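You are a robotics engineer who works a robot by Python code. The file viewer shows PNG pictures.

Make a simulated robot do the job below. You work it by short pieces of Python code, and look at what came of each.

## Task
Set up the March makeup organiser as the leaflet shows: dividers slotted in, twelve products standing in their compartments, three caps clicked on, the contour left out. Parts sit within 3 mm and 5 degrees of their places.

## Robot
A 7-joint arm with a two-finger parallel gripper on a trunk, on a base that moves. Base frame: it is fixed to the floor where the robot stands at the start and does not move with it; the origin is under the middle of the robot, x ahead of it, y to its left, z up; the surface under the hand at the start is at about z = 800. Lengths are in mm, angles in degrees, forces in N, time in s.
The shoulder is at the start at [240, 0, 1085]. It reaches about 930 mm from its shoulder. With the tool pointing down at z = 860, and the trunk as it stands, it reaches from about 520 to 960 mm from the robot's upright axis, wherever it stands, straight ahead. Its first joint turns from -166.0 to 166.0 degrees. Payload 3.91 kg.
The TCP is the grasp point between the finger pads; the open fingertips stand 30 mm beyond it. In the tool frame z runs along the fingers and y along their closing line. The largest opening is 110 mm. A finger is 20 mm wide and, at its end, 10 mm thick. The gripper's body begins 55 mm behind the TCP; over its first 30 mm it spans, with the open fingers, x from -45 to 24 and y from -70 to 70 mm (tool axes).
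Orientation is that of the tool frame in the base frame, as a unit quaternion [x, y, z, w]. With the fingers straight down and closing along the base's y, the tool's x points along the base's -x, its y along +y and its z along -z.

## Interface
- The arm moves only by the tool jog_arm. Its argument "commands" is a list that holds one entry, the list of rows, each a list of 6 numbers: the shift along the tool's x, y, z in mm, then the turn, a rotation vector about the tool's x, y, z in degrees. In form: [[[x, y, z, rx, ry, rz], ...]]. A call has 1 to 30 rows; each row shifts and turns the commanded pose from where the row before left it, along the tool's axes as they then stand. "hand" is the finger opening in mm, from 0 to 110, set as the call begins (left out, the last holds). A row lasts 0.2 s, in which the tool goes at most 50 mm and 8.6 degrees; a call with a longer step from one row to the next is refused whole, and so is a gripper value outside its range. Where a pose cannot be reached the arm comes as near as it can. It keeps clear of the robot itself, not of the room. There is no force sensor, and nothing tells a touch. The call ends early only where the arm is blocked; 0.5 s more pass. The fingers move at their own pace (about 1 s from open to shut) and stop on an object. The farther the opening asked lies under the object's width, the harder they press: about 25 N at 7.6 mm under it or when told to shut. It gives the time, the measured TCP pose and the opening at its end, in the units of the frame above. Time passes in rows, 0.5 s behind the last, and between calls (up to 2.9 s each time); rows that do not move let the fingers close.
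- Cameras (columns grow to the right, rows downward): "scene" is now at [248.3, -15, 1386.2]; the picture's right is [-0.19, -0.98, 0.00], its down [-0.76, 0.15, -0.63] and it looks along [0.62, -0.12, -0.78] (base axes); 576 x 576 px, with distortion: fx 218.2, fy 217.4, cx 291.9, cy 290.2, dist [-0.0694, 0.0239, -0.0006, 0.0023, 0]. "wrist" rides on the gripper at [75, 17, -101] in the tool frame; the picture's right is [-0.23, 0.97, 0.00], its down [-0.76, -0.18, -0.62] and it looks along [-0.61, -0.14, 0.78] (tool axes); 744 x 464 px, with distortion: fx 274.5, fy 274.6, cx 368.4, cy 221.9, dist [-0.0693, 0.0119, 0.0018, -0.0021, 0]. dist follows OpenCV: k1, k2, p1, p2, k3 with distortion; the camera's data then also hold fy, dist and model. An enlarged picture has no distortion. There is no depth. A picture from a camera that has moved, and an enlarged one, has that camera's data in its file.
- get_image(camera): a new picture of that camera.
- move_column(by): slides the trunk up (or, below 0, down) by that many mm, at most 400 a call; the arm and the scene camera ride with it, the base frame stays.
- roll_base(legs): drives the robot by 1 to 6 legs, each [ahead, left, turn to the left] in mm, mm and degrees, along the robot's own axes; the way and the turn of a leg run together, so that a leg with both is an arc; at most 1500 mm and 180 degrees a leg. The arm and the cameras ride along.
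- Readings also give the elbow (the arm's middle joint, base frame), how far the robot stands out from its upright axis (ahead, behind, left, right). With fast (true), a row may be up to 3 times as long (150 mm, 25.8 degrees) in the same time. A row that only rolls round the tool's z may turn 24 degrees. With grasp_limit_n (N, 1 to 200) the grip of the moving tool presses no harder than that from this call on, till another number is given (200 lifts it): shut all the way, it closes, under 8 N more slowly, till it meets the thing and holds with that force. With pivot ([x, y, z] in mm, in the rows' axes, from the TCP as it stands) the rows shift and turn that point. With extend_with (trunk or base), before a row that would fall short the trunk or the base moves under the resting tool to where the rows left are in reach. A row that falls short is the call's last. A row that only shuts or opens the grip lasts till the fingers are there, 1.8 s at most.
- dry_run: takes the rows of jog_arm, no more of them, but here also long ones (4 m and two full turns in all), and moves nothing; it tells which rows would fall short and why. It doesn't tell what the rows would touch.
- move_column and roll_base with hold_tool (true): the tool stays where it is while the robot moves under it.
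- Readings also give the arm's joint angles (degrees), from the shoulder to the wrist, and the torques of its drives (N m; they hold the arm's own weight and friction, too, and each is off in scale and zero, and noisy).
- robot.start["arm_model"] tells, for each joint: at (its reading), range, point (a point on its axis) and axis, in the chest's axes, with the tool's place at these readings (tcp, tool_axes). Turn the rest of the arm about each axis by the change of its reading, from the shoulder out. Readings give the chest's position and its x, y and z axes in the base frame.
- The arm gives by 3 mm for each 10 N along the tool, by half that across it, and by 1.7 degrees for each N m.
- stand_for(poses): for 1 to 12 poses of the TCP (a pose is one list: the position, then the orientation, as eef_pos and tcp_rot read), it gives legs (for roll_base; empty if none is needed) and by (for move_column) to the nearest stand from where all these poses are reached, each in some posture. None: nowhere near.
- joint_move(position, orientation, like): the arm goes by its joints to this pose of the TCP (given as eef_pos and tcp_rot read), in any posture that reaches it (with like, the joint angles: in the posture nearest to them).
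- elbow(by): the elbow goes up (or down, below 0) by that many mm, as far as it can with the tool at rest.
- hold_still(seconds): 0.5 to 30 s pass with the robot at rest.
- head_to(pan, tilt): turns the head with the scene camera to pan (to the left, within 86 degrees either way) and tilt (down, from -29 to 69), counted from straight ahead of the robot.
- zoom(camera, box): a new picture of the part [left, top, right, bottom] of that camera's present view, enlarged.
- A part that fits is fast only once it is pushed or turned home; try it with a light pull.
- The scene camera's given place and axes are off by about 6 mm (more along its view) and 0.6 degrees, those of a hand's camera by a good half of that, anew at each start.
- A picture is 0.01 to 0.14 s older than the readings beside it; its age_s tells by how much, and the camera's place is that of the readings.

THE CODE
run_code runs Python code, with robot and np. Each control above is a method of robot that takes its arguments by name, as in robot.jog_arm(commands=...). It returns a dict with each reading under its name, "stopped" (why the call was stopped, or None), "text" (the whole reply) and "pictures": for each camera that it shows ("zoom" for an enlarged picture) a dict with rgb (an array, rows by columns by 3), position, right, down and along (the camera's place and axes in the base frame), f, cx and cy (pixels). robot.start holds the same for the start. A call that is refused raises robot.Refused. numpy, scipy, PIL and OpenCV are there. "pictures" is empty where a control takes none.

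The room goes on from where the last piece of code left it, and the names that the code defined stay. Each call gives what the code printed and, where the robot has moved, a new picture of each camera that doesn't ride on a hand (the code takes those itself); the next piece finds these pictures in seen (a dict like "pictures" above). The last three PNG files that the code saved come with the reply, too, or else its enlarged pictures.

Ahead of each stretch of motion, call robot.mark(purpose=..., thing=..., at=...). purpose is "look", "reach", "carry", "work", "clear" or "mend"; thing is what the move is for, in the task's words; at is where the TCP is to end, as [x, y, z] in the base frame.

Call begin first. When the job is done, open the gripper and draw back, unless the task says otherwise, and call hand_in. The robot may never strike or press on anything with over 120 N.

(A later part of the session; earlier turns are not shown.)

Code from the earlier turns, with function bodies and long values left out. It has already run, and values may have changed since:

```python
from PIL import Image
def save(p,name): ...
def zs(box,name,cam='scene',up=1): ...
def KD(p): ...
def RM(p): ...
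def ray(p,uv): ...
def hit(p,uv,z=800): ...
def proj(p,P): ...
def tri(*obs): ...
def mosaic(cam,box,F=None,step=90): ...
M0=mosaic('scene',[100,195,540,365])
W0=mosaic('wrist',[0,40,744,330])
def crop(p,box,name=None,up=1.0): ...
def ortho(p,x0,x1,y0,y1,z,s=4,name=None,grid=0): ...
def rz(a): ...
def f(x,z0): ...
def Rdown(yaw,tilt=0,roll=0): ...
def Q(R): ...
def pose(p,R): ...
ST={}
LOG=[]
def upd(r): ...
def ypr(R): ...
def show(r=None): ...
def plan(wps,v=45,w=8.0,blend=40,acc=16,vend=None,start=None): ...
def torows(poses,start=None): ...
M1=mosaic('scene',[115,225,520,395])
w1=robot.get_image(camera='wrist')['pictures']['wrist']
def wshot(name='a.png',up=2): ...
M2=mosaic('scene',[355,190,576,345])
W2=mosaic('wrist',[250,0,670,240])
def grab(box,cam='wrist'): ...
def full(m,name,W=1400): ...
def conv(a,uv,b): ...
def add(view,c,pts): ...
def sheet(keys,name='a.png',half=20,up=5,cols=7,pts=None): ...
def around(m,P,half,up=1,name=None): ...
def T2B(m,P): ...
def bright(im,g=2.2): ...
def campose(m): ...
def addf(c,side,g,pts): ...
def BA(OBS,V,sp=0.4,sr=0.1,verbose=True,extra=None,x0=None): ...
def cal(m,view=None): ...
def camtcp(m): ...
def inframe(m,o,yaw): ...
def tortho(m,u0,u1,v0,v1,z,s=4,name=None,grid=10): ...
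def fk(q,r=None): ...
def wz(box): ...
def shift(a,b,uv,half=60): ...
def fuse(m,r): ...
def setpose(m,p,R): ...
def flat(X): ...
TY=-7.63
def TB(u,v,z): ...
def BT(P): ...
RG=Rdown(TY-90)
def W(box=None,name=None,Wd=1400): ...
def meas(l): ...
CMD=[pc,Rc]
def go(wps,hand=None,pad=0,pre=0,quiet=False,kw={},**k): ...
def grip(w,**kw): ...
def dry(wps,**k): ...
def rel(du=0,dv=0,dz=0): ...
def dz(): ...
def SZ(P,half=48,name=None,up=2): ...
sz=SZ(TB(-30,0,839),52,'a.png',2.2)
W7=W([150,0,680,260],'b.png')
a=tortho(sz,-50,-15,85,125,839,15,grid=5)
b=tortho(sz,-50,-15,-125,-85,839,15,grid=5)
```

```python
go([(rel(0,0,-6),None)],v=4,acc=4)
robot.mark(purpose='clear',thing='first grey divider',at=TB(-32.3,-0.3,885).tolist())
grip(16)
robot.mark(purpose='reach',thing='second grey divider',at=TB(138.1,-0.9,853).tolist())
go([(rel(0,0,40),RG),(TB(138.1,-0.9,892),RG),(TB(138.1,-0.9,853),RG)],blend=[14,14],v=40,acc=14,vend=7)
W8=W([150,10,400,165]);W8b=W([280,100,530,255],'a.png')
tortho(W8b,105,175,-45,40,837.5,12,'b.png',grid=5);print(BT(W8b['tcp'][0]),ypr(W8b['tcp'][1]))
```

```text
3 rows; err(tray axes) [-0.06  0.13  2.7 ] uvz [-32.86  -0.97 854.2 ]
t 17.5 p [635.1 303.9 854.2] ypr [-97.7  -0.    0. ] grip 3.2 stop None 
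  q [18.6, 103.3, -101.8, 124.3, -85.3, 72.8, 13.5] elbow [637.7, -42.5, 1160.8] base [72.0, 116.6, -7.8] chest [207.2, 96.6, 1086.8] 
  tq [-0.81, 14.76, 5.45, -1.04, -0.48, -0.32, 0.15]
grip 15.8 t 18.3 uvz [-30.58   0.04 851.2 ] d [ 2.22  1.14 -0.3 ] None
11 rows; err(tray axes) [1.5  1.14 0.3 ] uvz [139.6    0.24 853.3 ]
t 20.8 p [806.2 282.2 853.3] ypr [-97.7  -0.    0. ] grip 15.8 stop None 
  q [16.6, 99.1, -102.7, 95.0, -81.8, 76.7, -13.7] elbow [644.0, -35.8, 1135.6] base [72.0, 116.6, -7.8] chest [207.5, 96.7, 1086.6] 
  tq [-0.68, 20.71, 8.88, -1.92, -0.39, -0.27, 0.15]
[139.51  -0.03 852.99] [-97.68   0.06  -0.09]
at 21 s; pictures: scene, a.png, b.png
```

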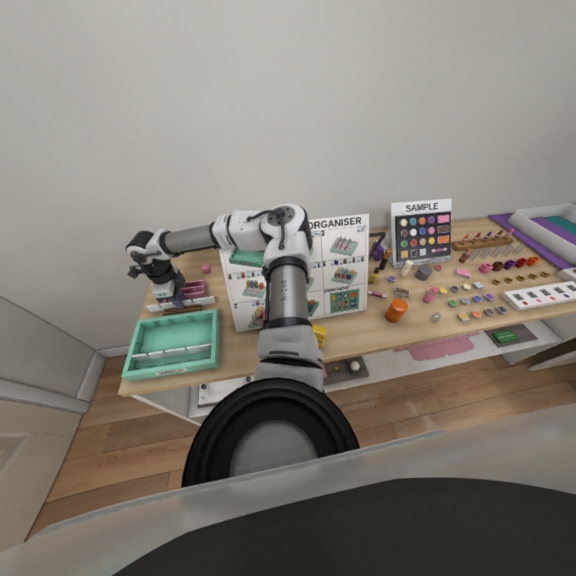

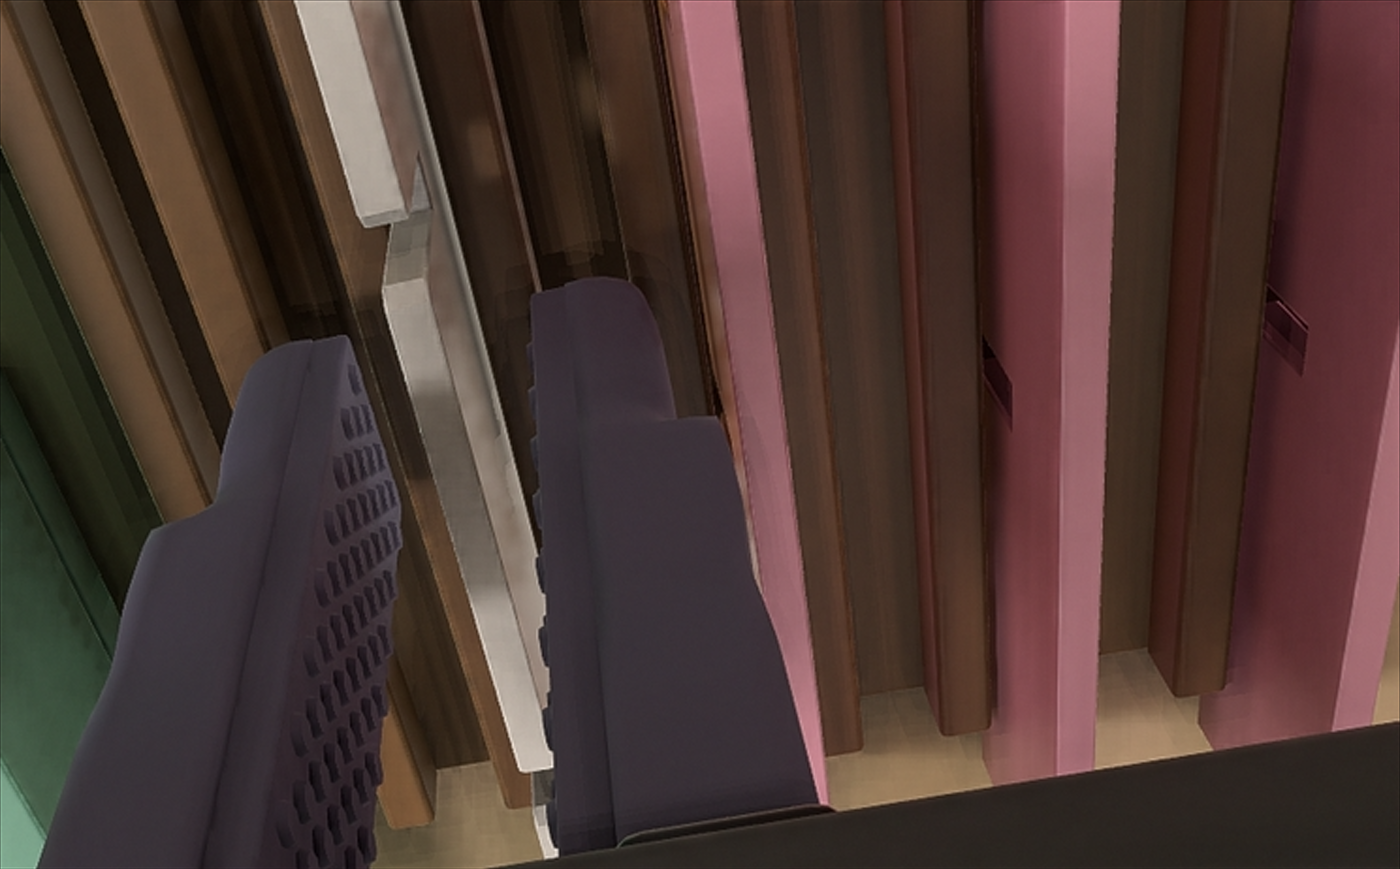

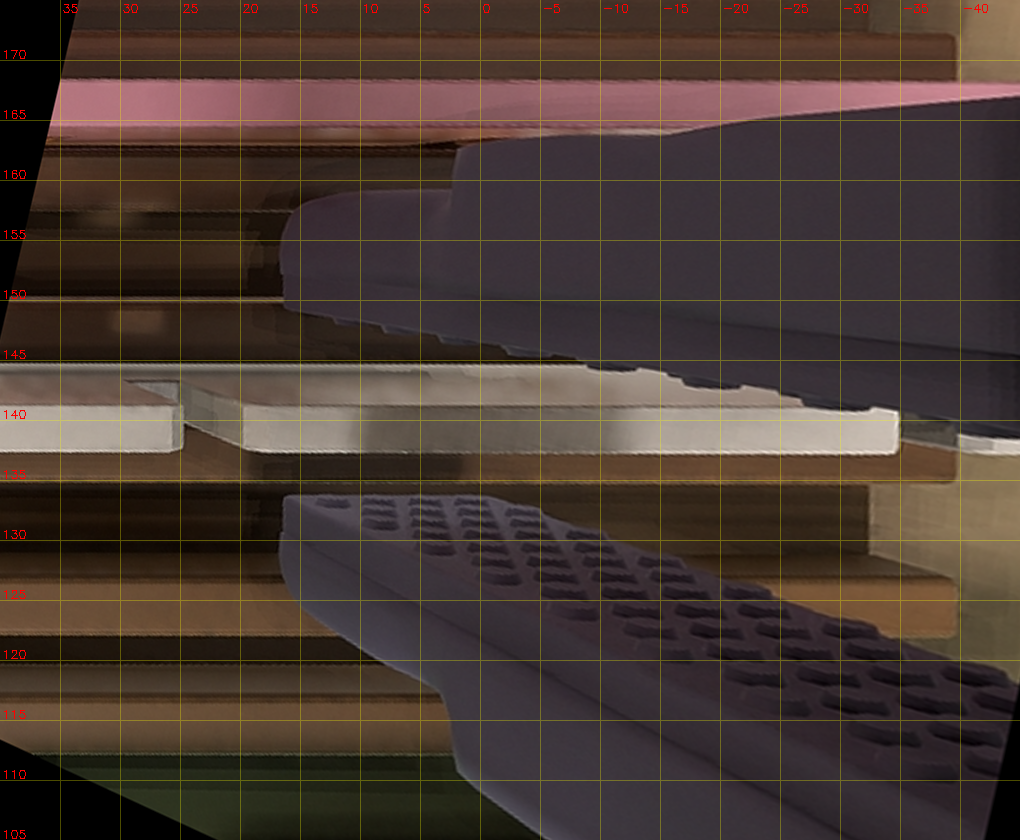

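```python
grip(0);zg=853.0
robot.mark(purpose='carry',thing='second grey divider',at=TB(12.3,-0.3,855).tolist())
go([(rel(0,0,52),RG),(TB(11.8,-1.2,905),RG),(TB(11.8,-1.2,889.5),RG)],blend=[12,8],v=35,acc=12,vend=6)
W9=W([130,10,390,172]);W9b=W([400,10,660,172])
zd=837.5+W9['tcp'][0][2]-853.0
a=tortho(W9,-88,-20,-10,80,838.6,10,grid=5);b=tortho(W9,0,25,-10,80,zd,10,grid=5);c=tortho(W9b,62,90,-10,80,838.6,10,grid=5)
Image.fromarray(np.vstack([c,b,a])).save('a.png');print(BT(W9['tcp'][0]))
```

```text
grip 2.9 t 21.6 uvz [139.6    0.24 853.3 ] d [1.5  1.14 0.3 ] None
10 rows; err(tray axes) [0.4  0.51 0.9 ] uvz [ 12.2   -0.69 890.4 ]
t 24.0 p [679.8 298.2 890.4] ypr [-97.7    0.01  -0.16] grip 3.0 stop None 
  q [20.3, 105.3, -98.1, 117.9, -79.9, 75.9, 5.2] elbow [632.3, -50.5, 1172.6] base [72.0, 116.6, -7.8] chest [207.5, 96.7, 1086.6] 
  tq [-0.85, 16.88, 7.94, -2.11, -0.41, -0.26, 0.14]
[ 12.56  -0.62 890.09]
at 24 s; pictures: scene, a.png
```

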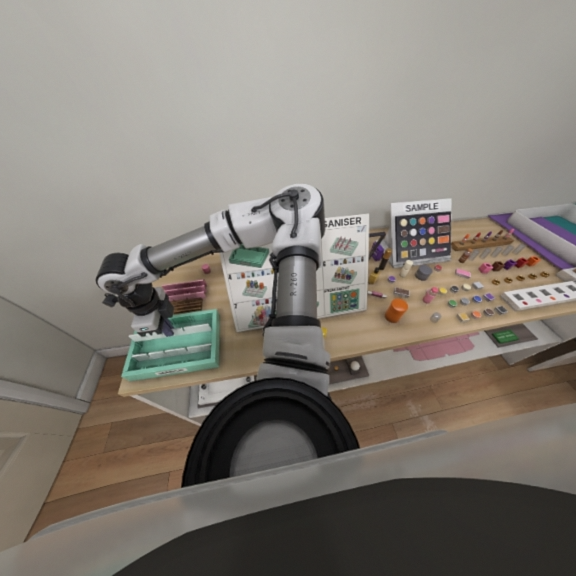

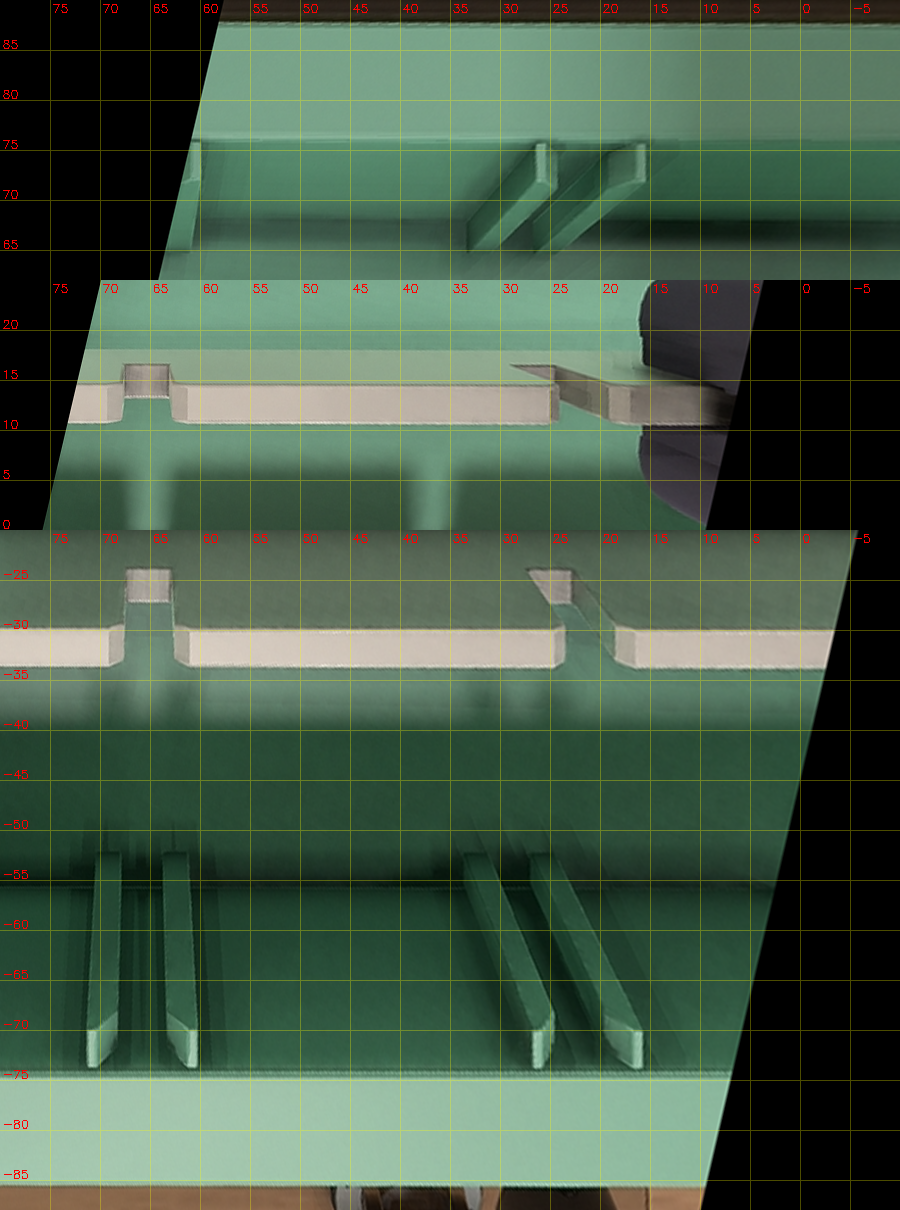

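```python
robot.mark(purpose='work',thing='second grey divider into its slots',at=TB(12.3,-0.3,854).tolist())
go([(rel(0.5,0.3,-9.5),None)],v=5,acc=4)
if dz()<2.2:
    go([(rel(0,0,-29.5),None)],v=9,acc=5,vend=2.5)
sz=SZ(TB(-10,0,839),52,'a.png',2.2)
```

```text
3 rows; err(tray axes) [ 1.12  0.17 -0.6 ] uvz [ 13.42  -0.73 879.4 ]
t 24.9 p [681.  298.  879.4] ypr [-97.7  -0.    0. ] grip 3.0 stop None 
  q [20.0, 104.6, -99.2, 117.8, -81.0, 75.2, 5.3] elbow [629.7, -51.3, 1171.0] base [72.0, 116.6, -7.8] chest [207.5, 96.7, 1086.6] 
  tq [-0.94, 16.87, 8.12, -1.99, -0.36, -0.26, 0.17]
6 rows; err(tray axes) [ 0.75 -0.08  4.1 ] uvz [ 13.05  -0.98 854.6 ]
t 26.3 p [680.6 297.8 854.6] ypr [-97.7   -0.09   0.08] grip 3.0 stop None 
  q [19.2, 102.7, -102.2, 117.6, -84.1, 73.4, 6.0] elbow [637.5, -46.0, 1156.7] base [72.0, 116.5, -7.8] chest [206.1, 96.1, 1085.8] 
  tq [-0.94, 14.94, 3.27, -0.7, -0.32, 0.24, 0.2]
at 26 s; pictures: scene, a.png
```

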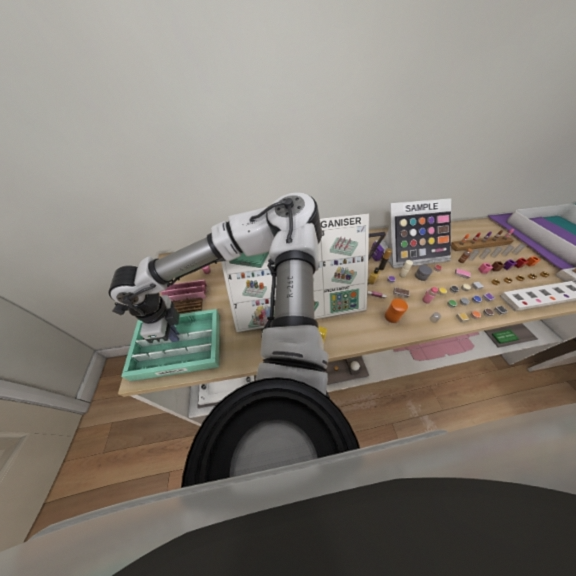

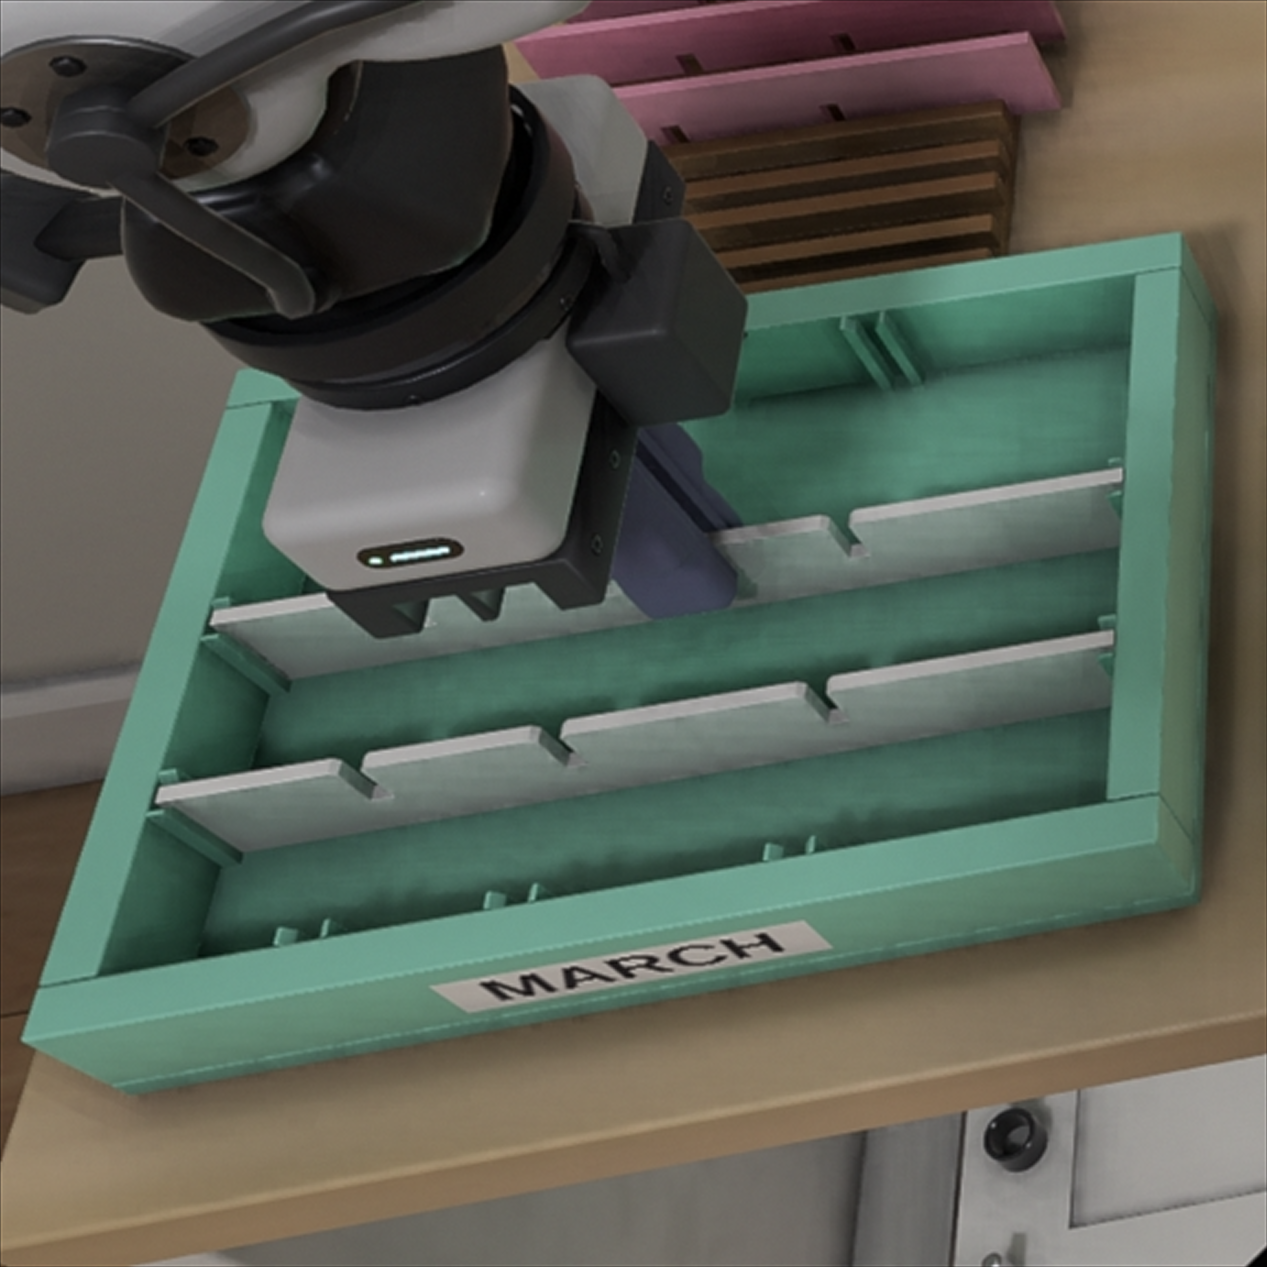

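```python
ZT=801
M0c=cal(M0,'M0');M1c=cal(M1,'M1');M2c=cal(M2);W0c=cal(W0,'W0')
cLc=crop(M0c,[720,150,1620,950],None,1.4)
BLf=hit(cLc,(125,847),ZT+2);BRf=hit(cLc,(1216,793),ZT+2);ex=(BRf-BLf)/np.linalg.norm(BRf-BLf)
o,d=ray(cLc,(3,8)); TLf=o+d*((BLf-o)@ex)/(d@ex);print(BLf,BRf,TLf)
w1['tcp']=(0,0,110);w1['cam']='wrist';w1c=cal(w1)
print(tri((cLc,(3,8)),(w1c,(1412/2,650/2))))
f2c=crop(M2c,[0,0,900,900],None,1.4);o,d=ray(f2c,(125,240)); TRf=o+d*((BRf-o)@ex)/(d@ex);print(TRf)
def leafdist(P):
    e2=TLf-BLf;L2=np.linalg.norm(e2);e2=e2/L2;L1=np.linalg.norm(BRf-BLf)
    P=np.atleast_2d(P);a=np.clip((P-BLf)@ex,0,L1);b=np.clip((P-BLf)@e2,0,L2)
    return np.linalg.norm(P-(BLf+np.outer(a,ex)+np.outer(b,e2)),axis=1)
def armclear(r=None):
    r=r or ST['r'];p,R,pts=fk(r['joint angles'],r)
    seg=lambda a,b:leafdist(np.linspace(a,b,30)).min()
    return dict(upper=seg(pts[2],pts[3]),elbow=seg(pts[3],pts[4]),fore=seg(pts[4],pts[5]),hand=seg(pts[5],p))
for l in LOG:
    if l['time'] in(8.7,20.8,26.3):print(l['time'],armclear(l))
```

```text
[658.79 128.95 803.  ] [ 608.5  -290.22  803.  ] [ 812.9   110.46 1061.88]
(array([ 808.04,  109.63, 1064.16]), [0.5, 0.5])
[ 758.27 -308.19 1064.64]
8.7 {'upper': np.float64(168.94970375057017), 'elbow': np.float64(111.01567835005855), 'fore': np.float64(89.72936959845876), 'hand': np.float64(169.70987995846315)}
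20.8 {'upper': np.float64(165.84553113072513), 'elbow': np.float64(101.4147080459536), 'fore': np.float64(75.53102650854328), 'hand': np.float64(169.0389111632195)}
26.3 {'upper': np.float64(184.67737056457932), 'elbow': np.float64(148.3710441773856), 'fore': np.float64(143.17974749776974), 'hand': np.float64(172.50135158513436)}
at 26 s; pictures: none, as the robot has not moved
```

```python
robot.mark(purpose='clear',thing='second grey divider',at=TB(12.3,-0.3,890).tolist())
grip(16)
robot.mark(purpose='reach',thing='first pink divider',at=TB(165,7,853).tolist())
go([(rel(0,0,44),RG),(TB(100,4,895),RG)],blend=14,v=40,acc=14)
r=upd(robot.elbow(by=110));show();print(r['text'][:200]);print(armclear())
```

```text
grip 15.8 t 27.2 uvz [ 12.91  -1.5  851.  ] d [ 0.61 -0.6   0.5 ] None
6 rows; err(tray axes) [ 0.72 -1.2   1.4 ] uvz [100.72   2.8  896.4 ]
t 28.9 p [768.  289.9 896.4] ypr [-97.7   -0.09   0.08] grip 15.8 stop None 
  q [18.3, 103.6, -98.9, 102.2, -78.4, 78.6, -8.4] elbow [636.4, -38.1, 1164.3] base [72.0, 116.6, -7.8] chest [206.5, 96.2, 1085.5] 
  tq [-0.89, 19.55, 8.38, -2.45, -0.42, -0.27, 0.18]
t 30.0 p [768.3 290.2 896.4] ypr [-97.7   -0.09   0.08] grip 15.8 stop None 
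  q [10.7, 123.7, -119.3, 102.2, -58.0, 58.9, -16.8] elbow [610.6, 14.8, 1268.6] base [72.0, 116.6, -7.8] chest [208.2, 96.5, 1084.2] 
  tq [-0.42, 18.42, 6.18, -4.18, -0.37, -0.12, 0.07]
time: 30.0
eef_pos: [768.3, 290.2, 896.4]
tcp_rot: [0.753, 0.658, 0.001, 0.0]
gripper_width: 15.8
joint angles: [10.7, 123.7, -119.3, 102.2, -58.0, 58.9, -16.8]
joint torques: [-0.42, 18.42, 6.18, -4.
{'upper': np.float64(281.45099476613507), 'elbow': np.float64(208.75648971646748), 'fore': np.float64(157.64265637152042), 'hand': np.float64(174.21415482672373)}
at 30 s; pictures: scene
```

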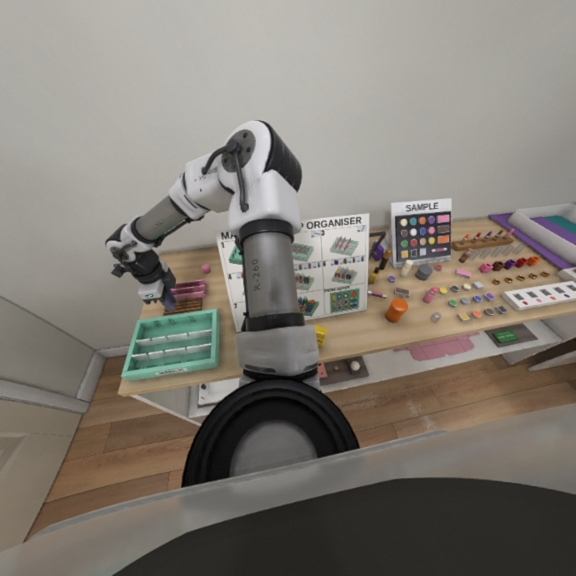

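```python
go([(TB(164.7,7,893),RG),(TB(164.7,7,853),RG)],blend=14,v=30,acc=12,vend=7);print(armclear())
W10=W([280,100,530,255],'a.png');W10b=W([500,100,744,255],'c.png')
tortho(W10,135,225,-45,50,837.5,10,'b.png',grid=5);print(BT(W10['tcp'][0]),ypr(W10['tcp'][1]))
```

```text
7 rows; err(tray axes) [1.58 1.25 0.5 ] uvz [166.28   8.25 853.5 ]
t 31.8 p [833.7 286.6 853.5] ypr [-97.7   -0.01   0.16] grip 15.8 stop None 
  q [11.5, 106.4, -111.8, 88.3, -72.0, 69.5, -19.7] elbow [645.8, -2.9, 1174.1] base [72.0, 116.6, -7.8] chest [206.1, 94.9, 1084.9] 
  tq [-0.17, 22.05, 7.64, -2.92, -0.36, -0.3, 0.19]
{'upper': np.float64(189.46169852352992), 'elbow': np.float64(116.2339884787701), 'fore': np.float64(82.79110236734228), 'hand': np.float64(174.69613532488356)}
[166.5    7.7  853.44] [-97.72  -0.     0.14]
at 32 s; pictures: scene, a.png, c.png, b.png
```

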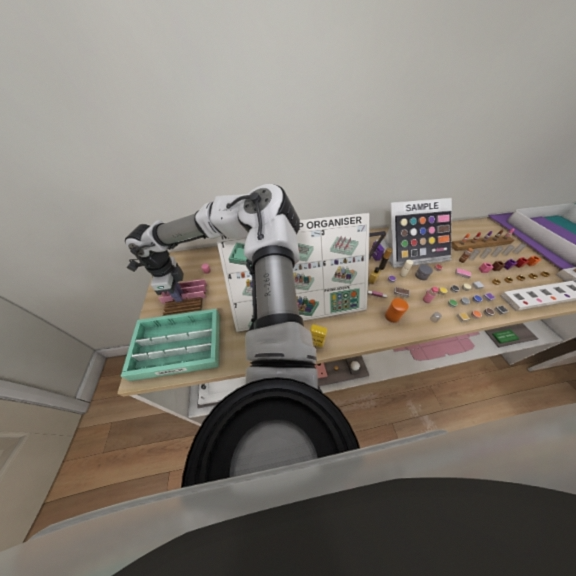

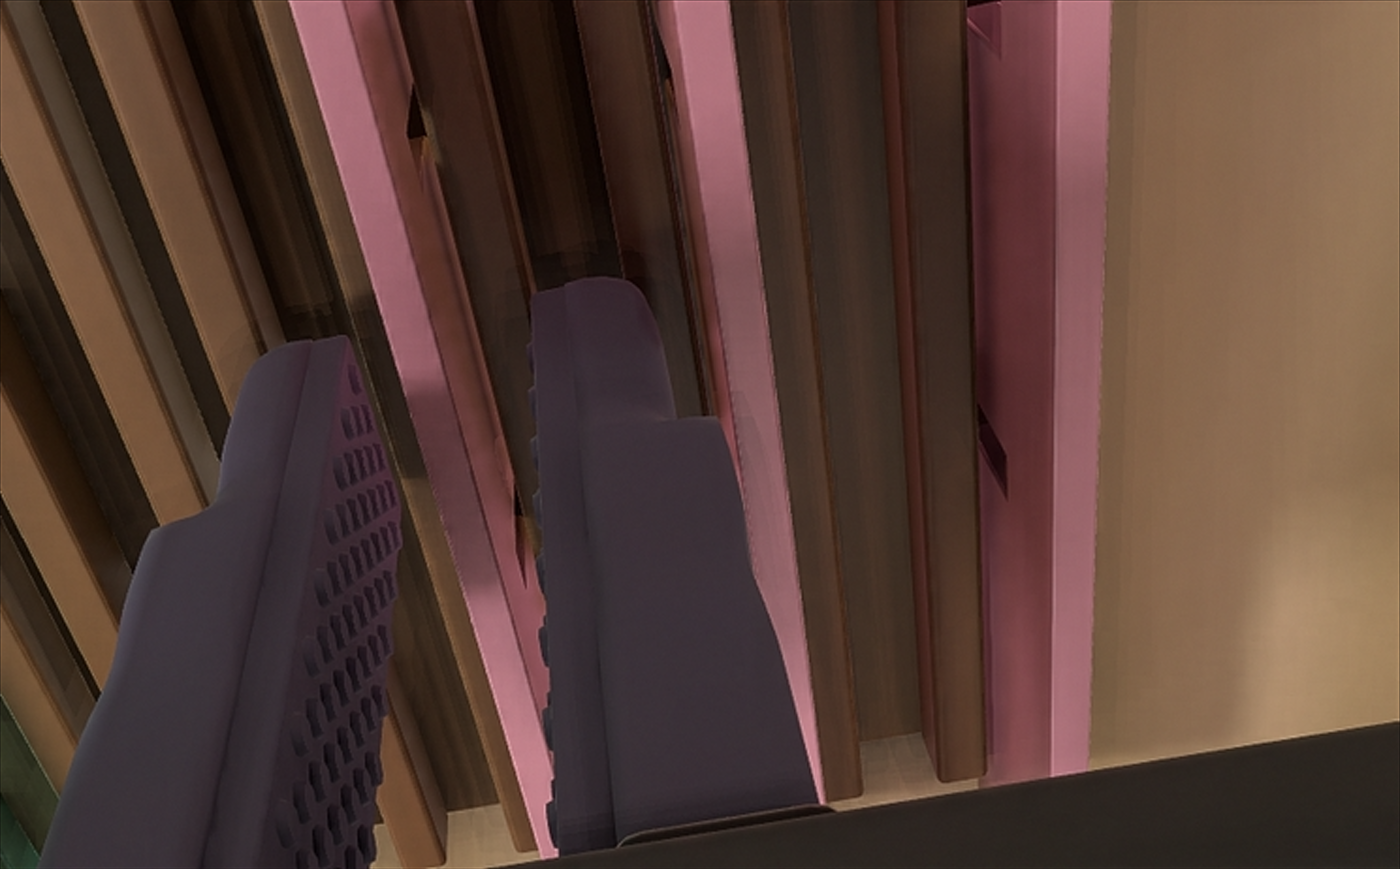

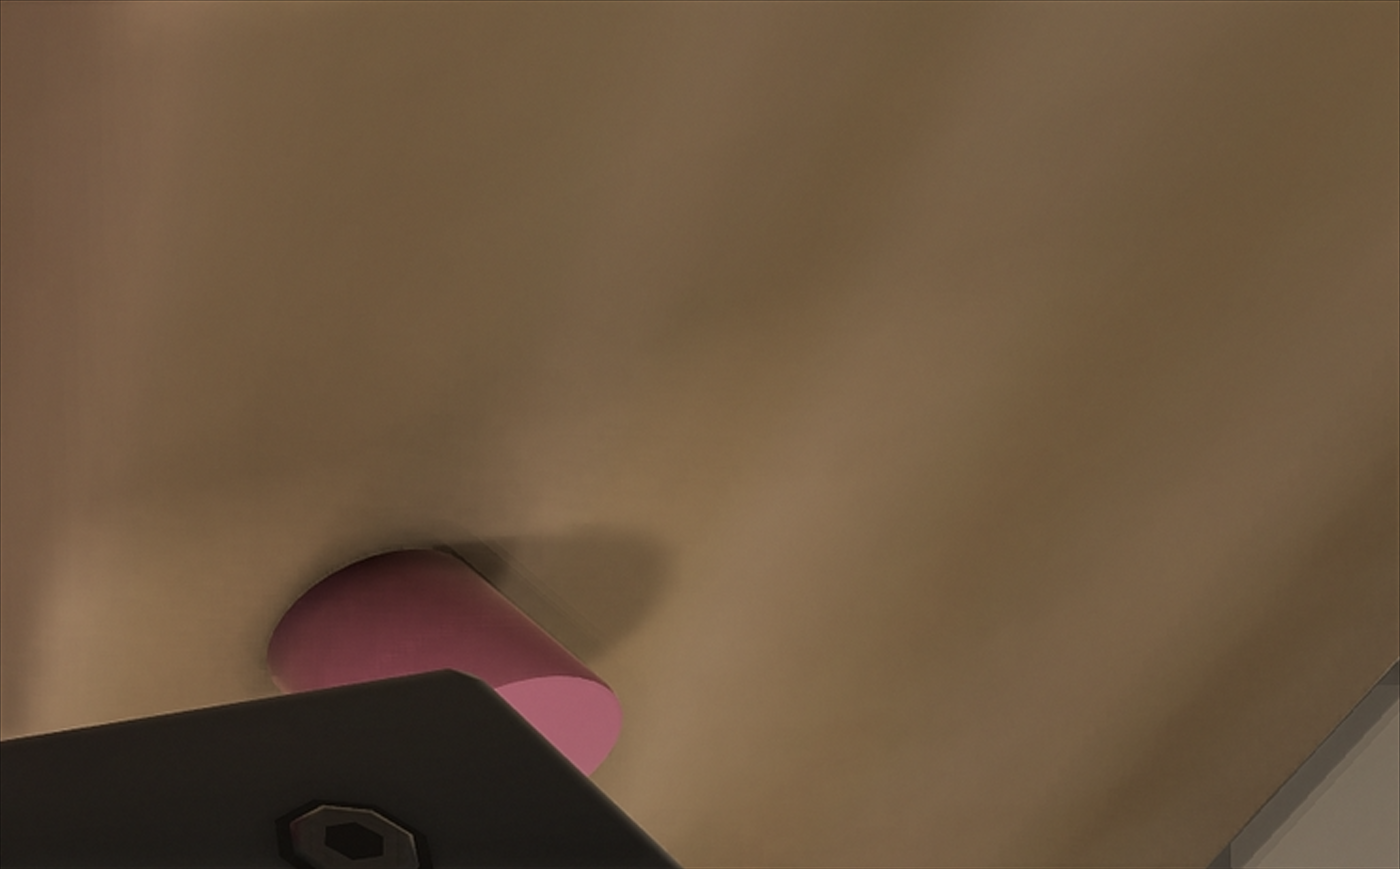

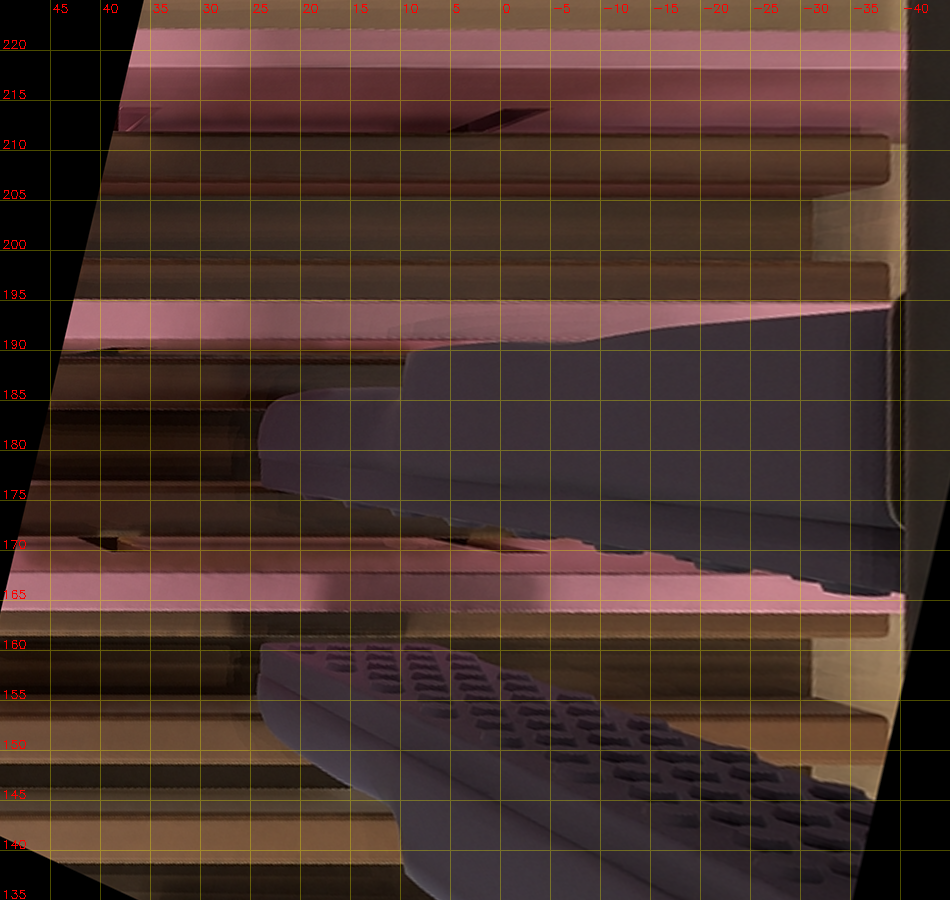

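```python
grip(0)
RP=Rdown(TY)
robot.mark(purpose='carry',thing='first pink divider',at=TB(-7.6,-39.6,855).tolist())
go([(rel(0,0,55),RG),(TB(-7.6,-39.6,905),RP),(TB(-7.6,-39.6,890),RP)],blend=[12,8],v=40,w=8.3,acc=14,vend=7);print(armclear())
W11=W([230,0,490,162],'a.png');W11b=W([230,100,490,262])
def pinkcheck(m,v0,zgr=853.3,name='b.png'):
    zd=837.5+m['tcp'][0][2]-zgr
    a=tortho(m,-88,0,v0-25,v0+25,838.6,11,grid=5);b=tortho(m,-88,0,v0-25,v0+25,zd,11,grid=5)
    Image.fromarray(np.hstack([a,b])).save(name);print(BT(m['tcp'][0]),ypr(m['tcp'][1]))
pinkcheck(W11,-39)
sz=SZ(TB(-10,0,839),52,'c.png',2.2)
```

```text
grip 2.9 t 32.6 uvz [166.29   8.15 853.6 ] d [1.59 1.15 0.6 ] None
17 rows; err(tray axes) [ 2.32 -0.05 -1.3 ] uvz [ -5.28 -39.65 888.7 ]
t 36.3 p [657.3 261.9 888.7] ypr [-7.68 -0.12  0.11] grip 2.9 stop None 
  q [27.0, 106.0, -97.0, 125.3, -80.6, 75.2, -84.0] elbow [610.1, -89.4, 1178.4] base [72.0, 116.6, -7.8] chest [207.3, 96.4, 1085.8] 
  tq [-0.7, 16.19, 7.95, -1.62, -0.3, -0.2, 0.17]
{'upper': np.float64(212.87154693612803), 'elbow': np.float64(179.323279775105), 'fore': np.float64(172.7955974259661), 'hand': np.float64(144.6377217255188)}
[ -5.7  -39.66 888.82] [-7.69 -0.06  0.01]
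at 36 s; pictures: scene, a.png, b.png, c.png
```

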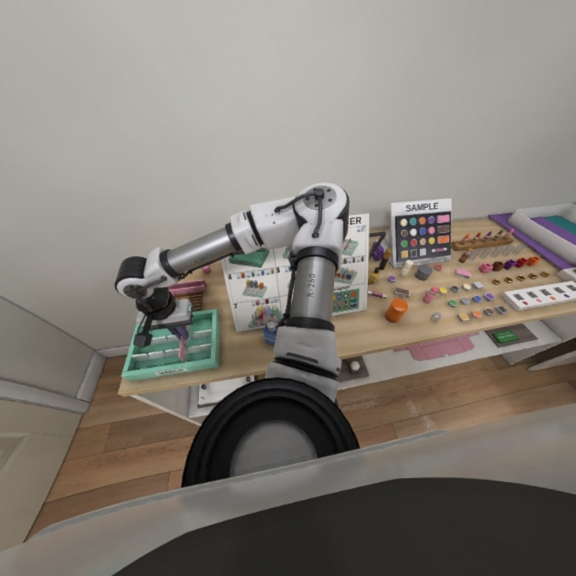

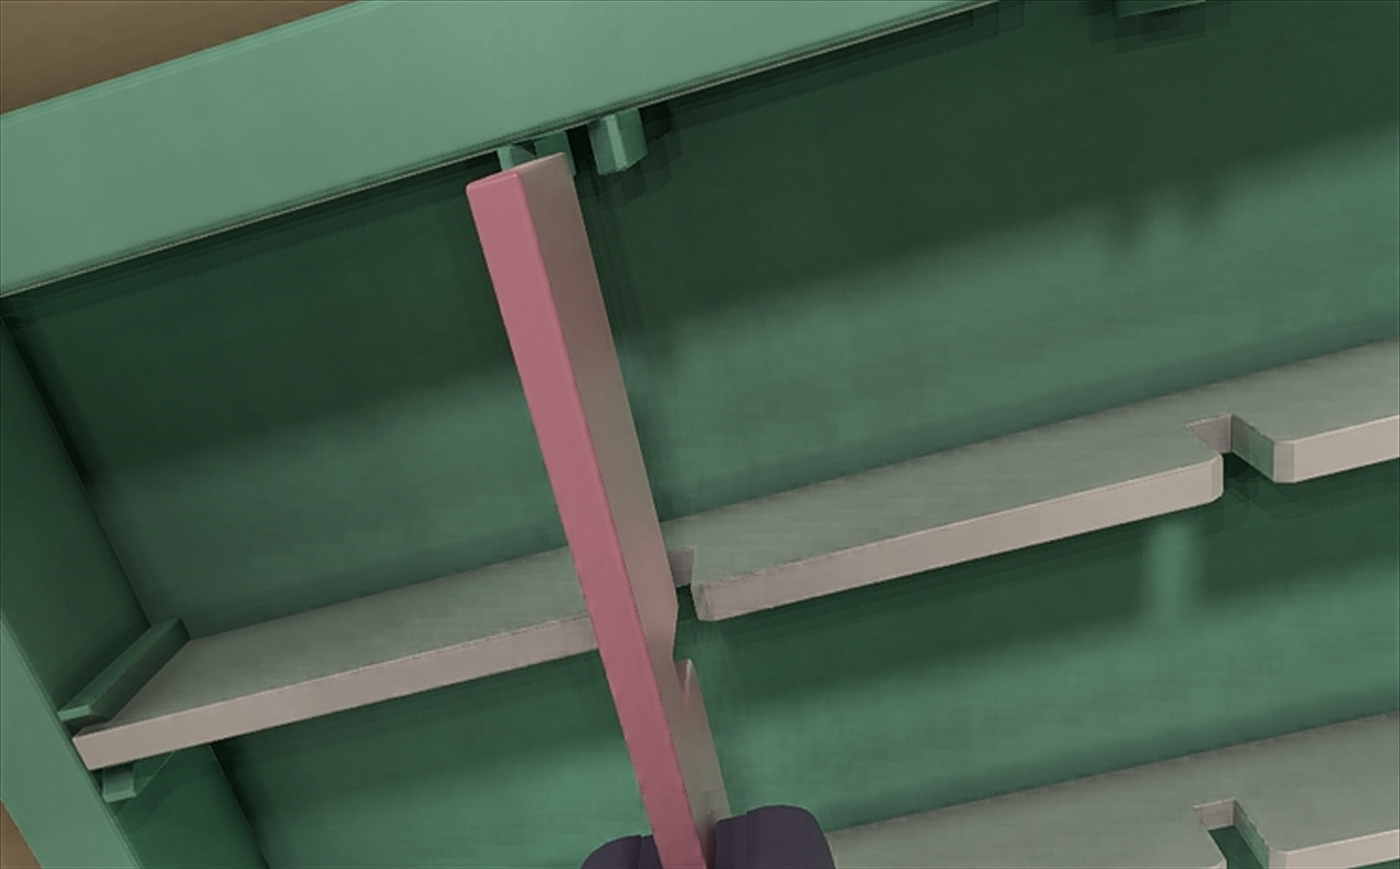

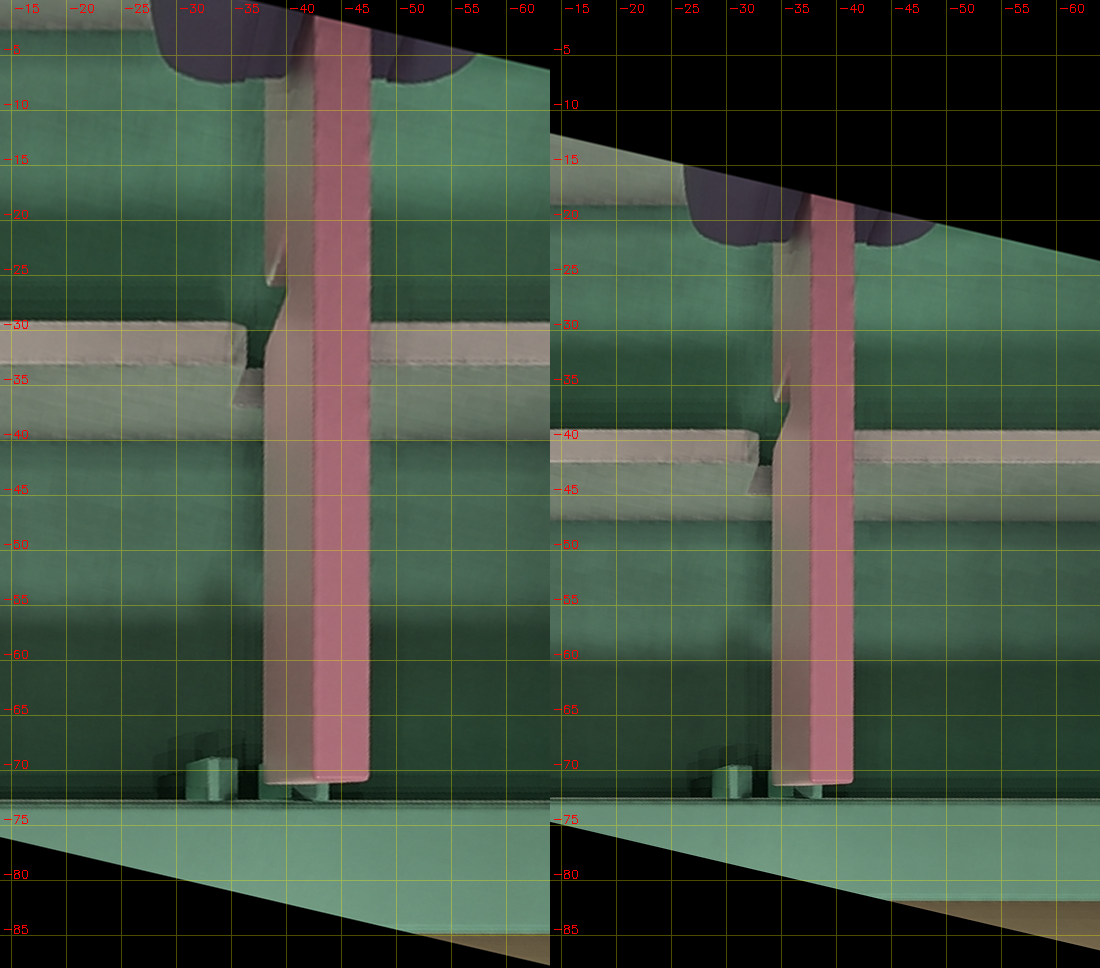

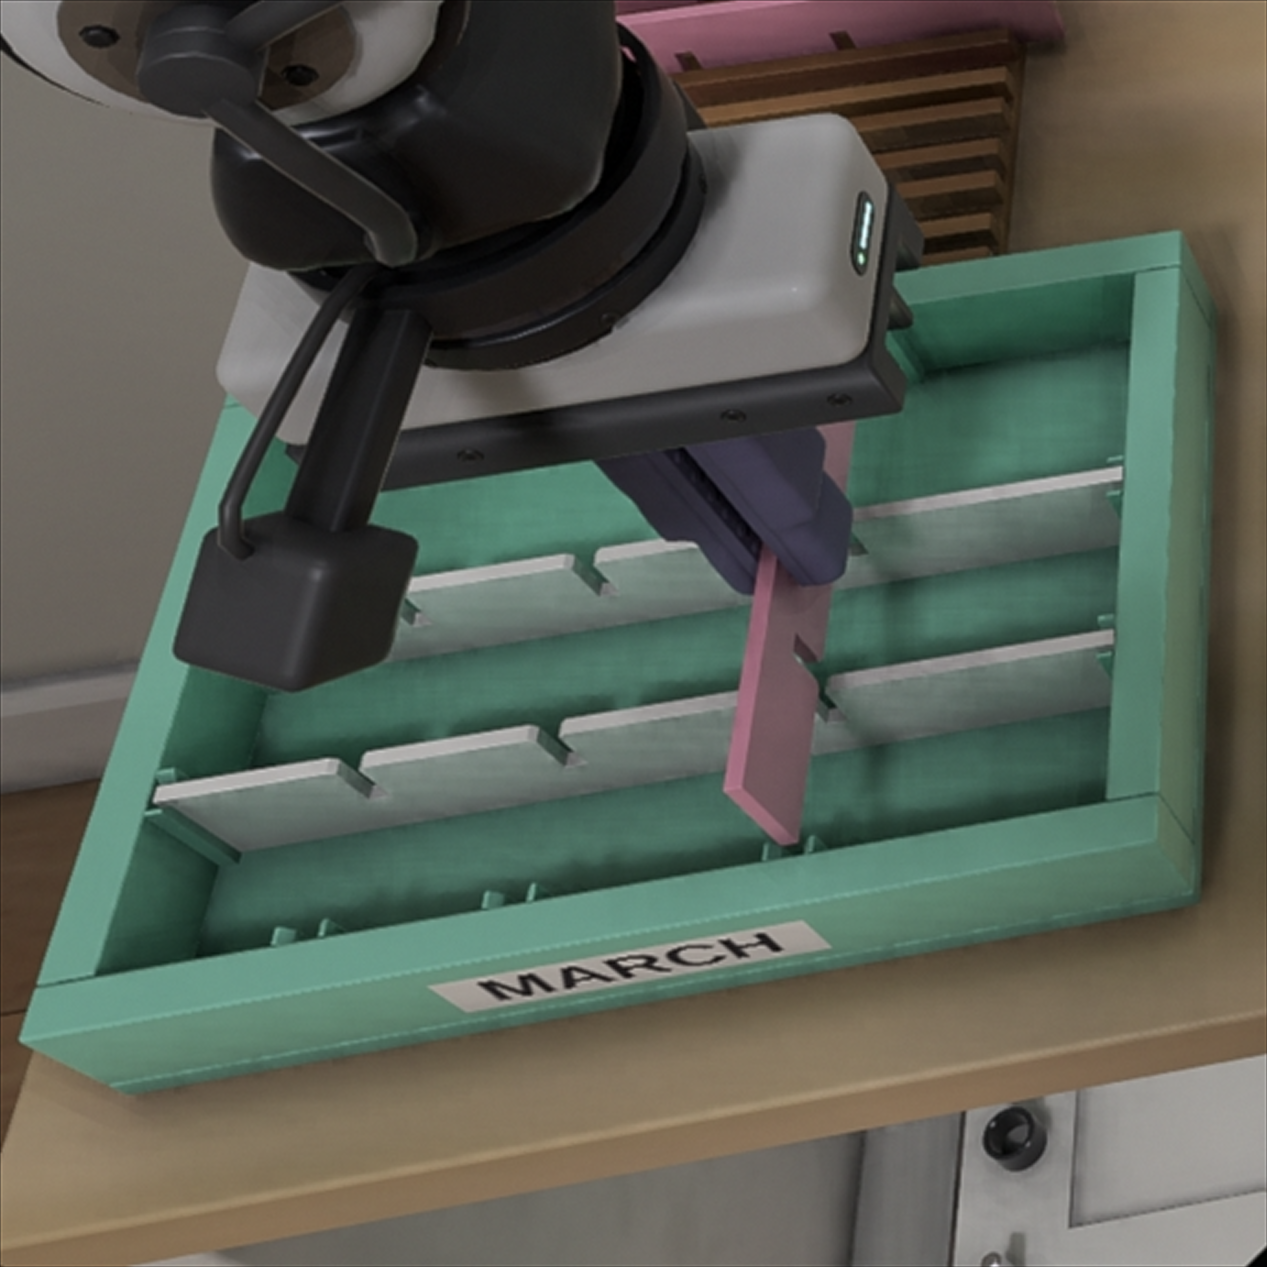

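```python
def plane(m,O,e1,e2,a0,a1,b0,b1,s=8,grid=5):
    """view on the plane O+a*e1+b*e2 (a to the right, b up)"""
    e1=np.array(e1,float);e2=np.array(e2,float);n=np.cross(e2,-e1)
    R=np.array([e2,-e1,n]);q=dict(m);q['position']=R@(np.array(m['position'])-O)
    for k in('right','down','along'):q[k]=R@np.array(m[k])
    return ortho(q,b0,b1,-a1,-a0,0,s,None,grid)
EU=rz(TY)@[1,0,0];EV=rz(TY)@[0,1,0];EZ=np.array([0,0,1.])
W2c=cal(W2,'W2')
a=plane(W2c,TB(163.15,0,0),-EV,EZ,-80,80,800,845,8)
b=plane(cal(M1,'M1'),TB(163.15,0,0),-EV,EZ,-80,80,800,845,8)
c=plane(sz,TB(0,-41.5,0),EU,EZ,-80,80,830,880,8)
Image.fromarray(np.vstack([a,b,c])).save('a.png')
tortho(W11b,-45,25,-115,40,838.6,8,'b.png',grid=5);
```

```text
at 36 s; pictures: a.png, b.png
```

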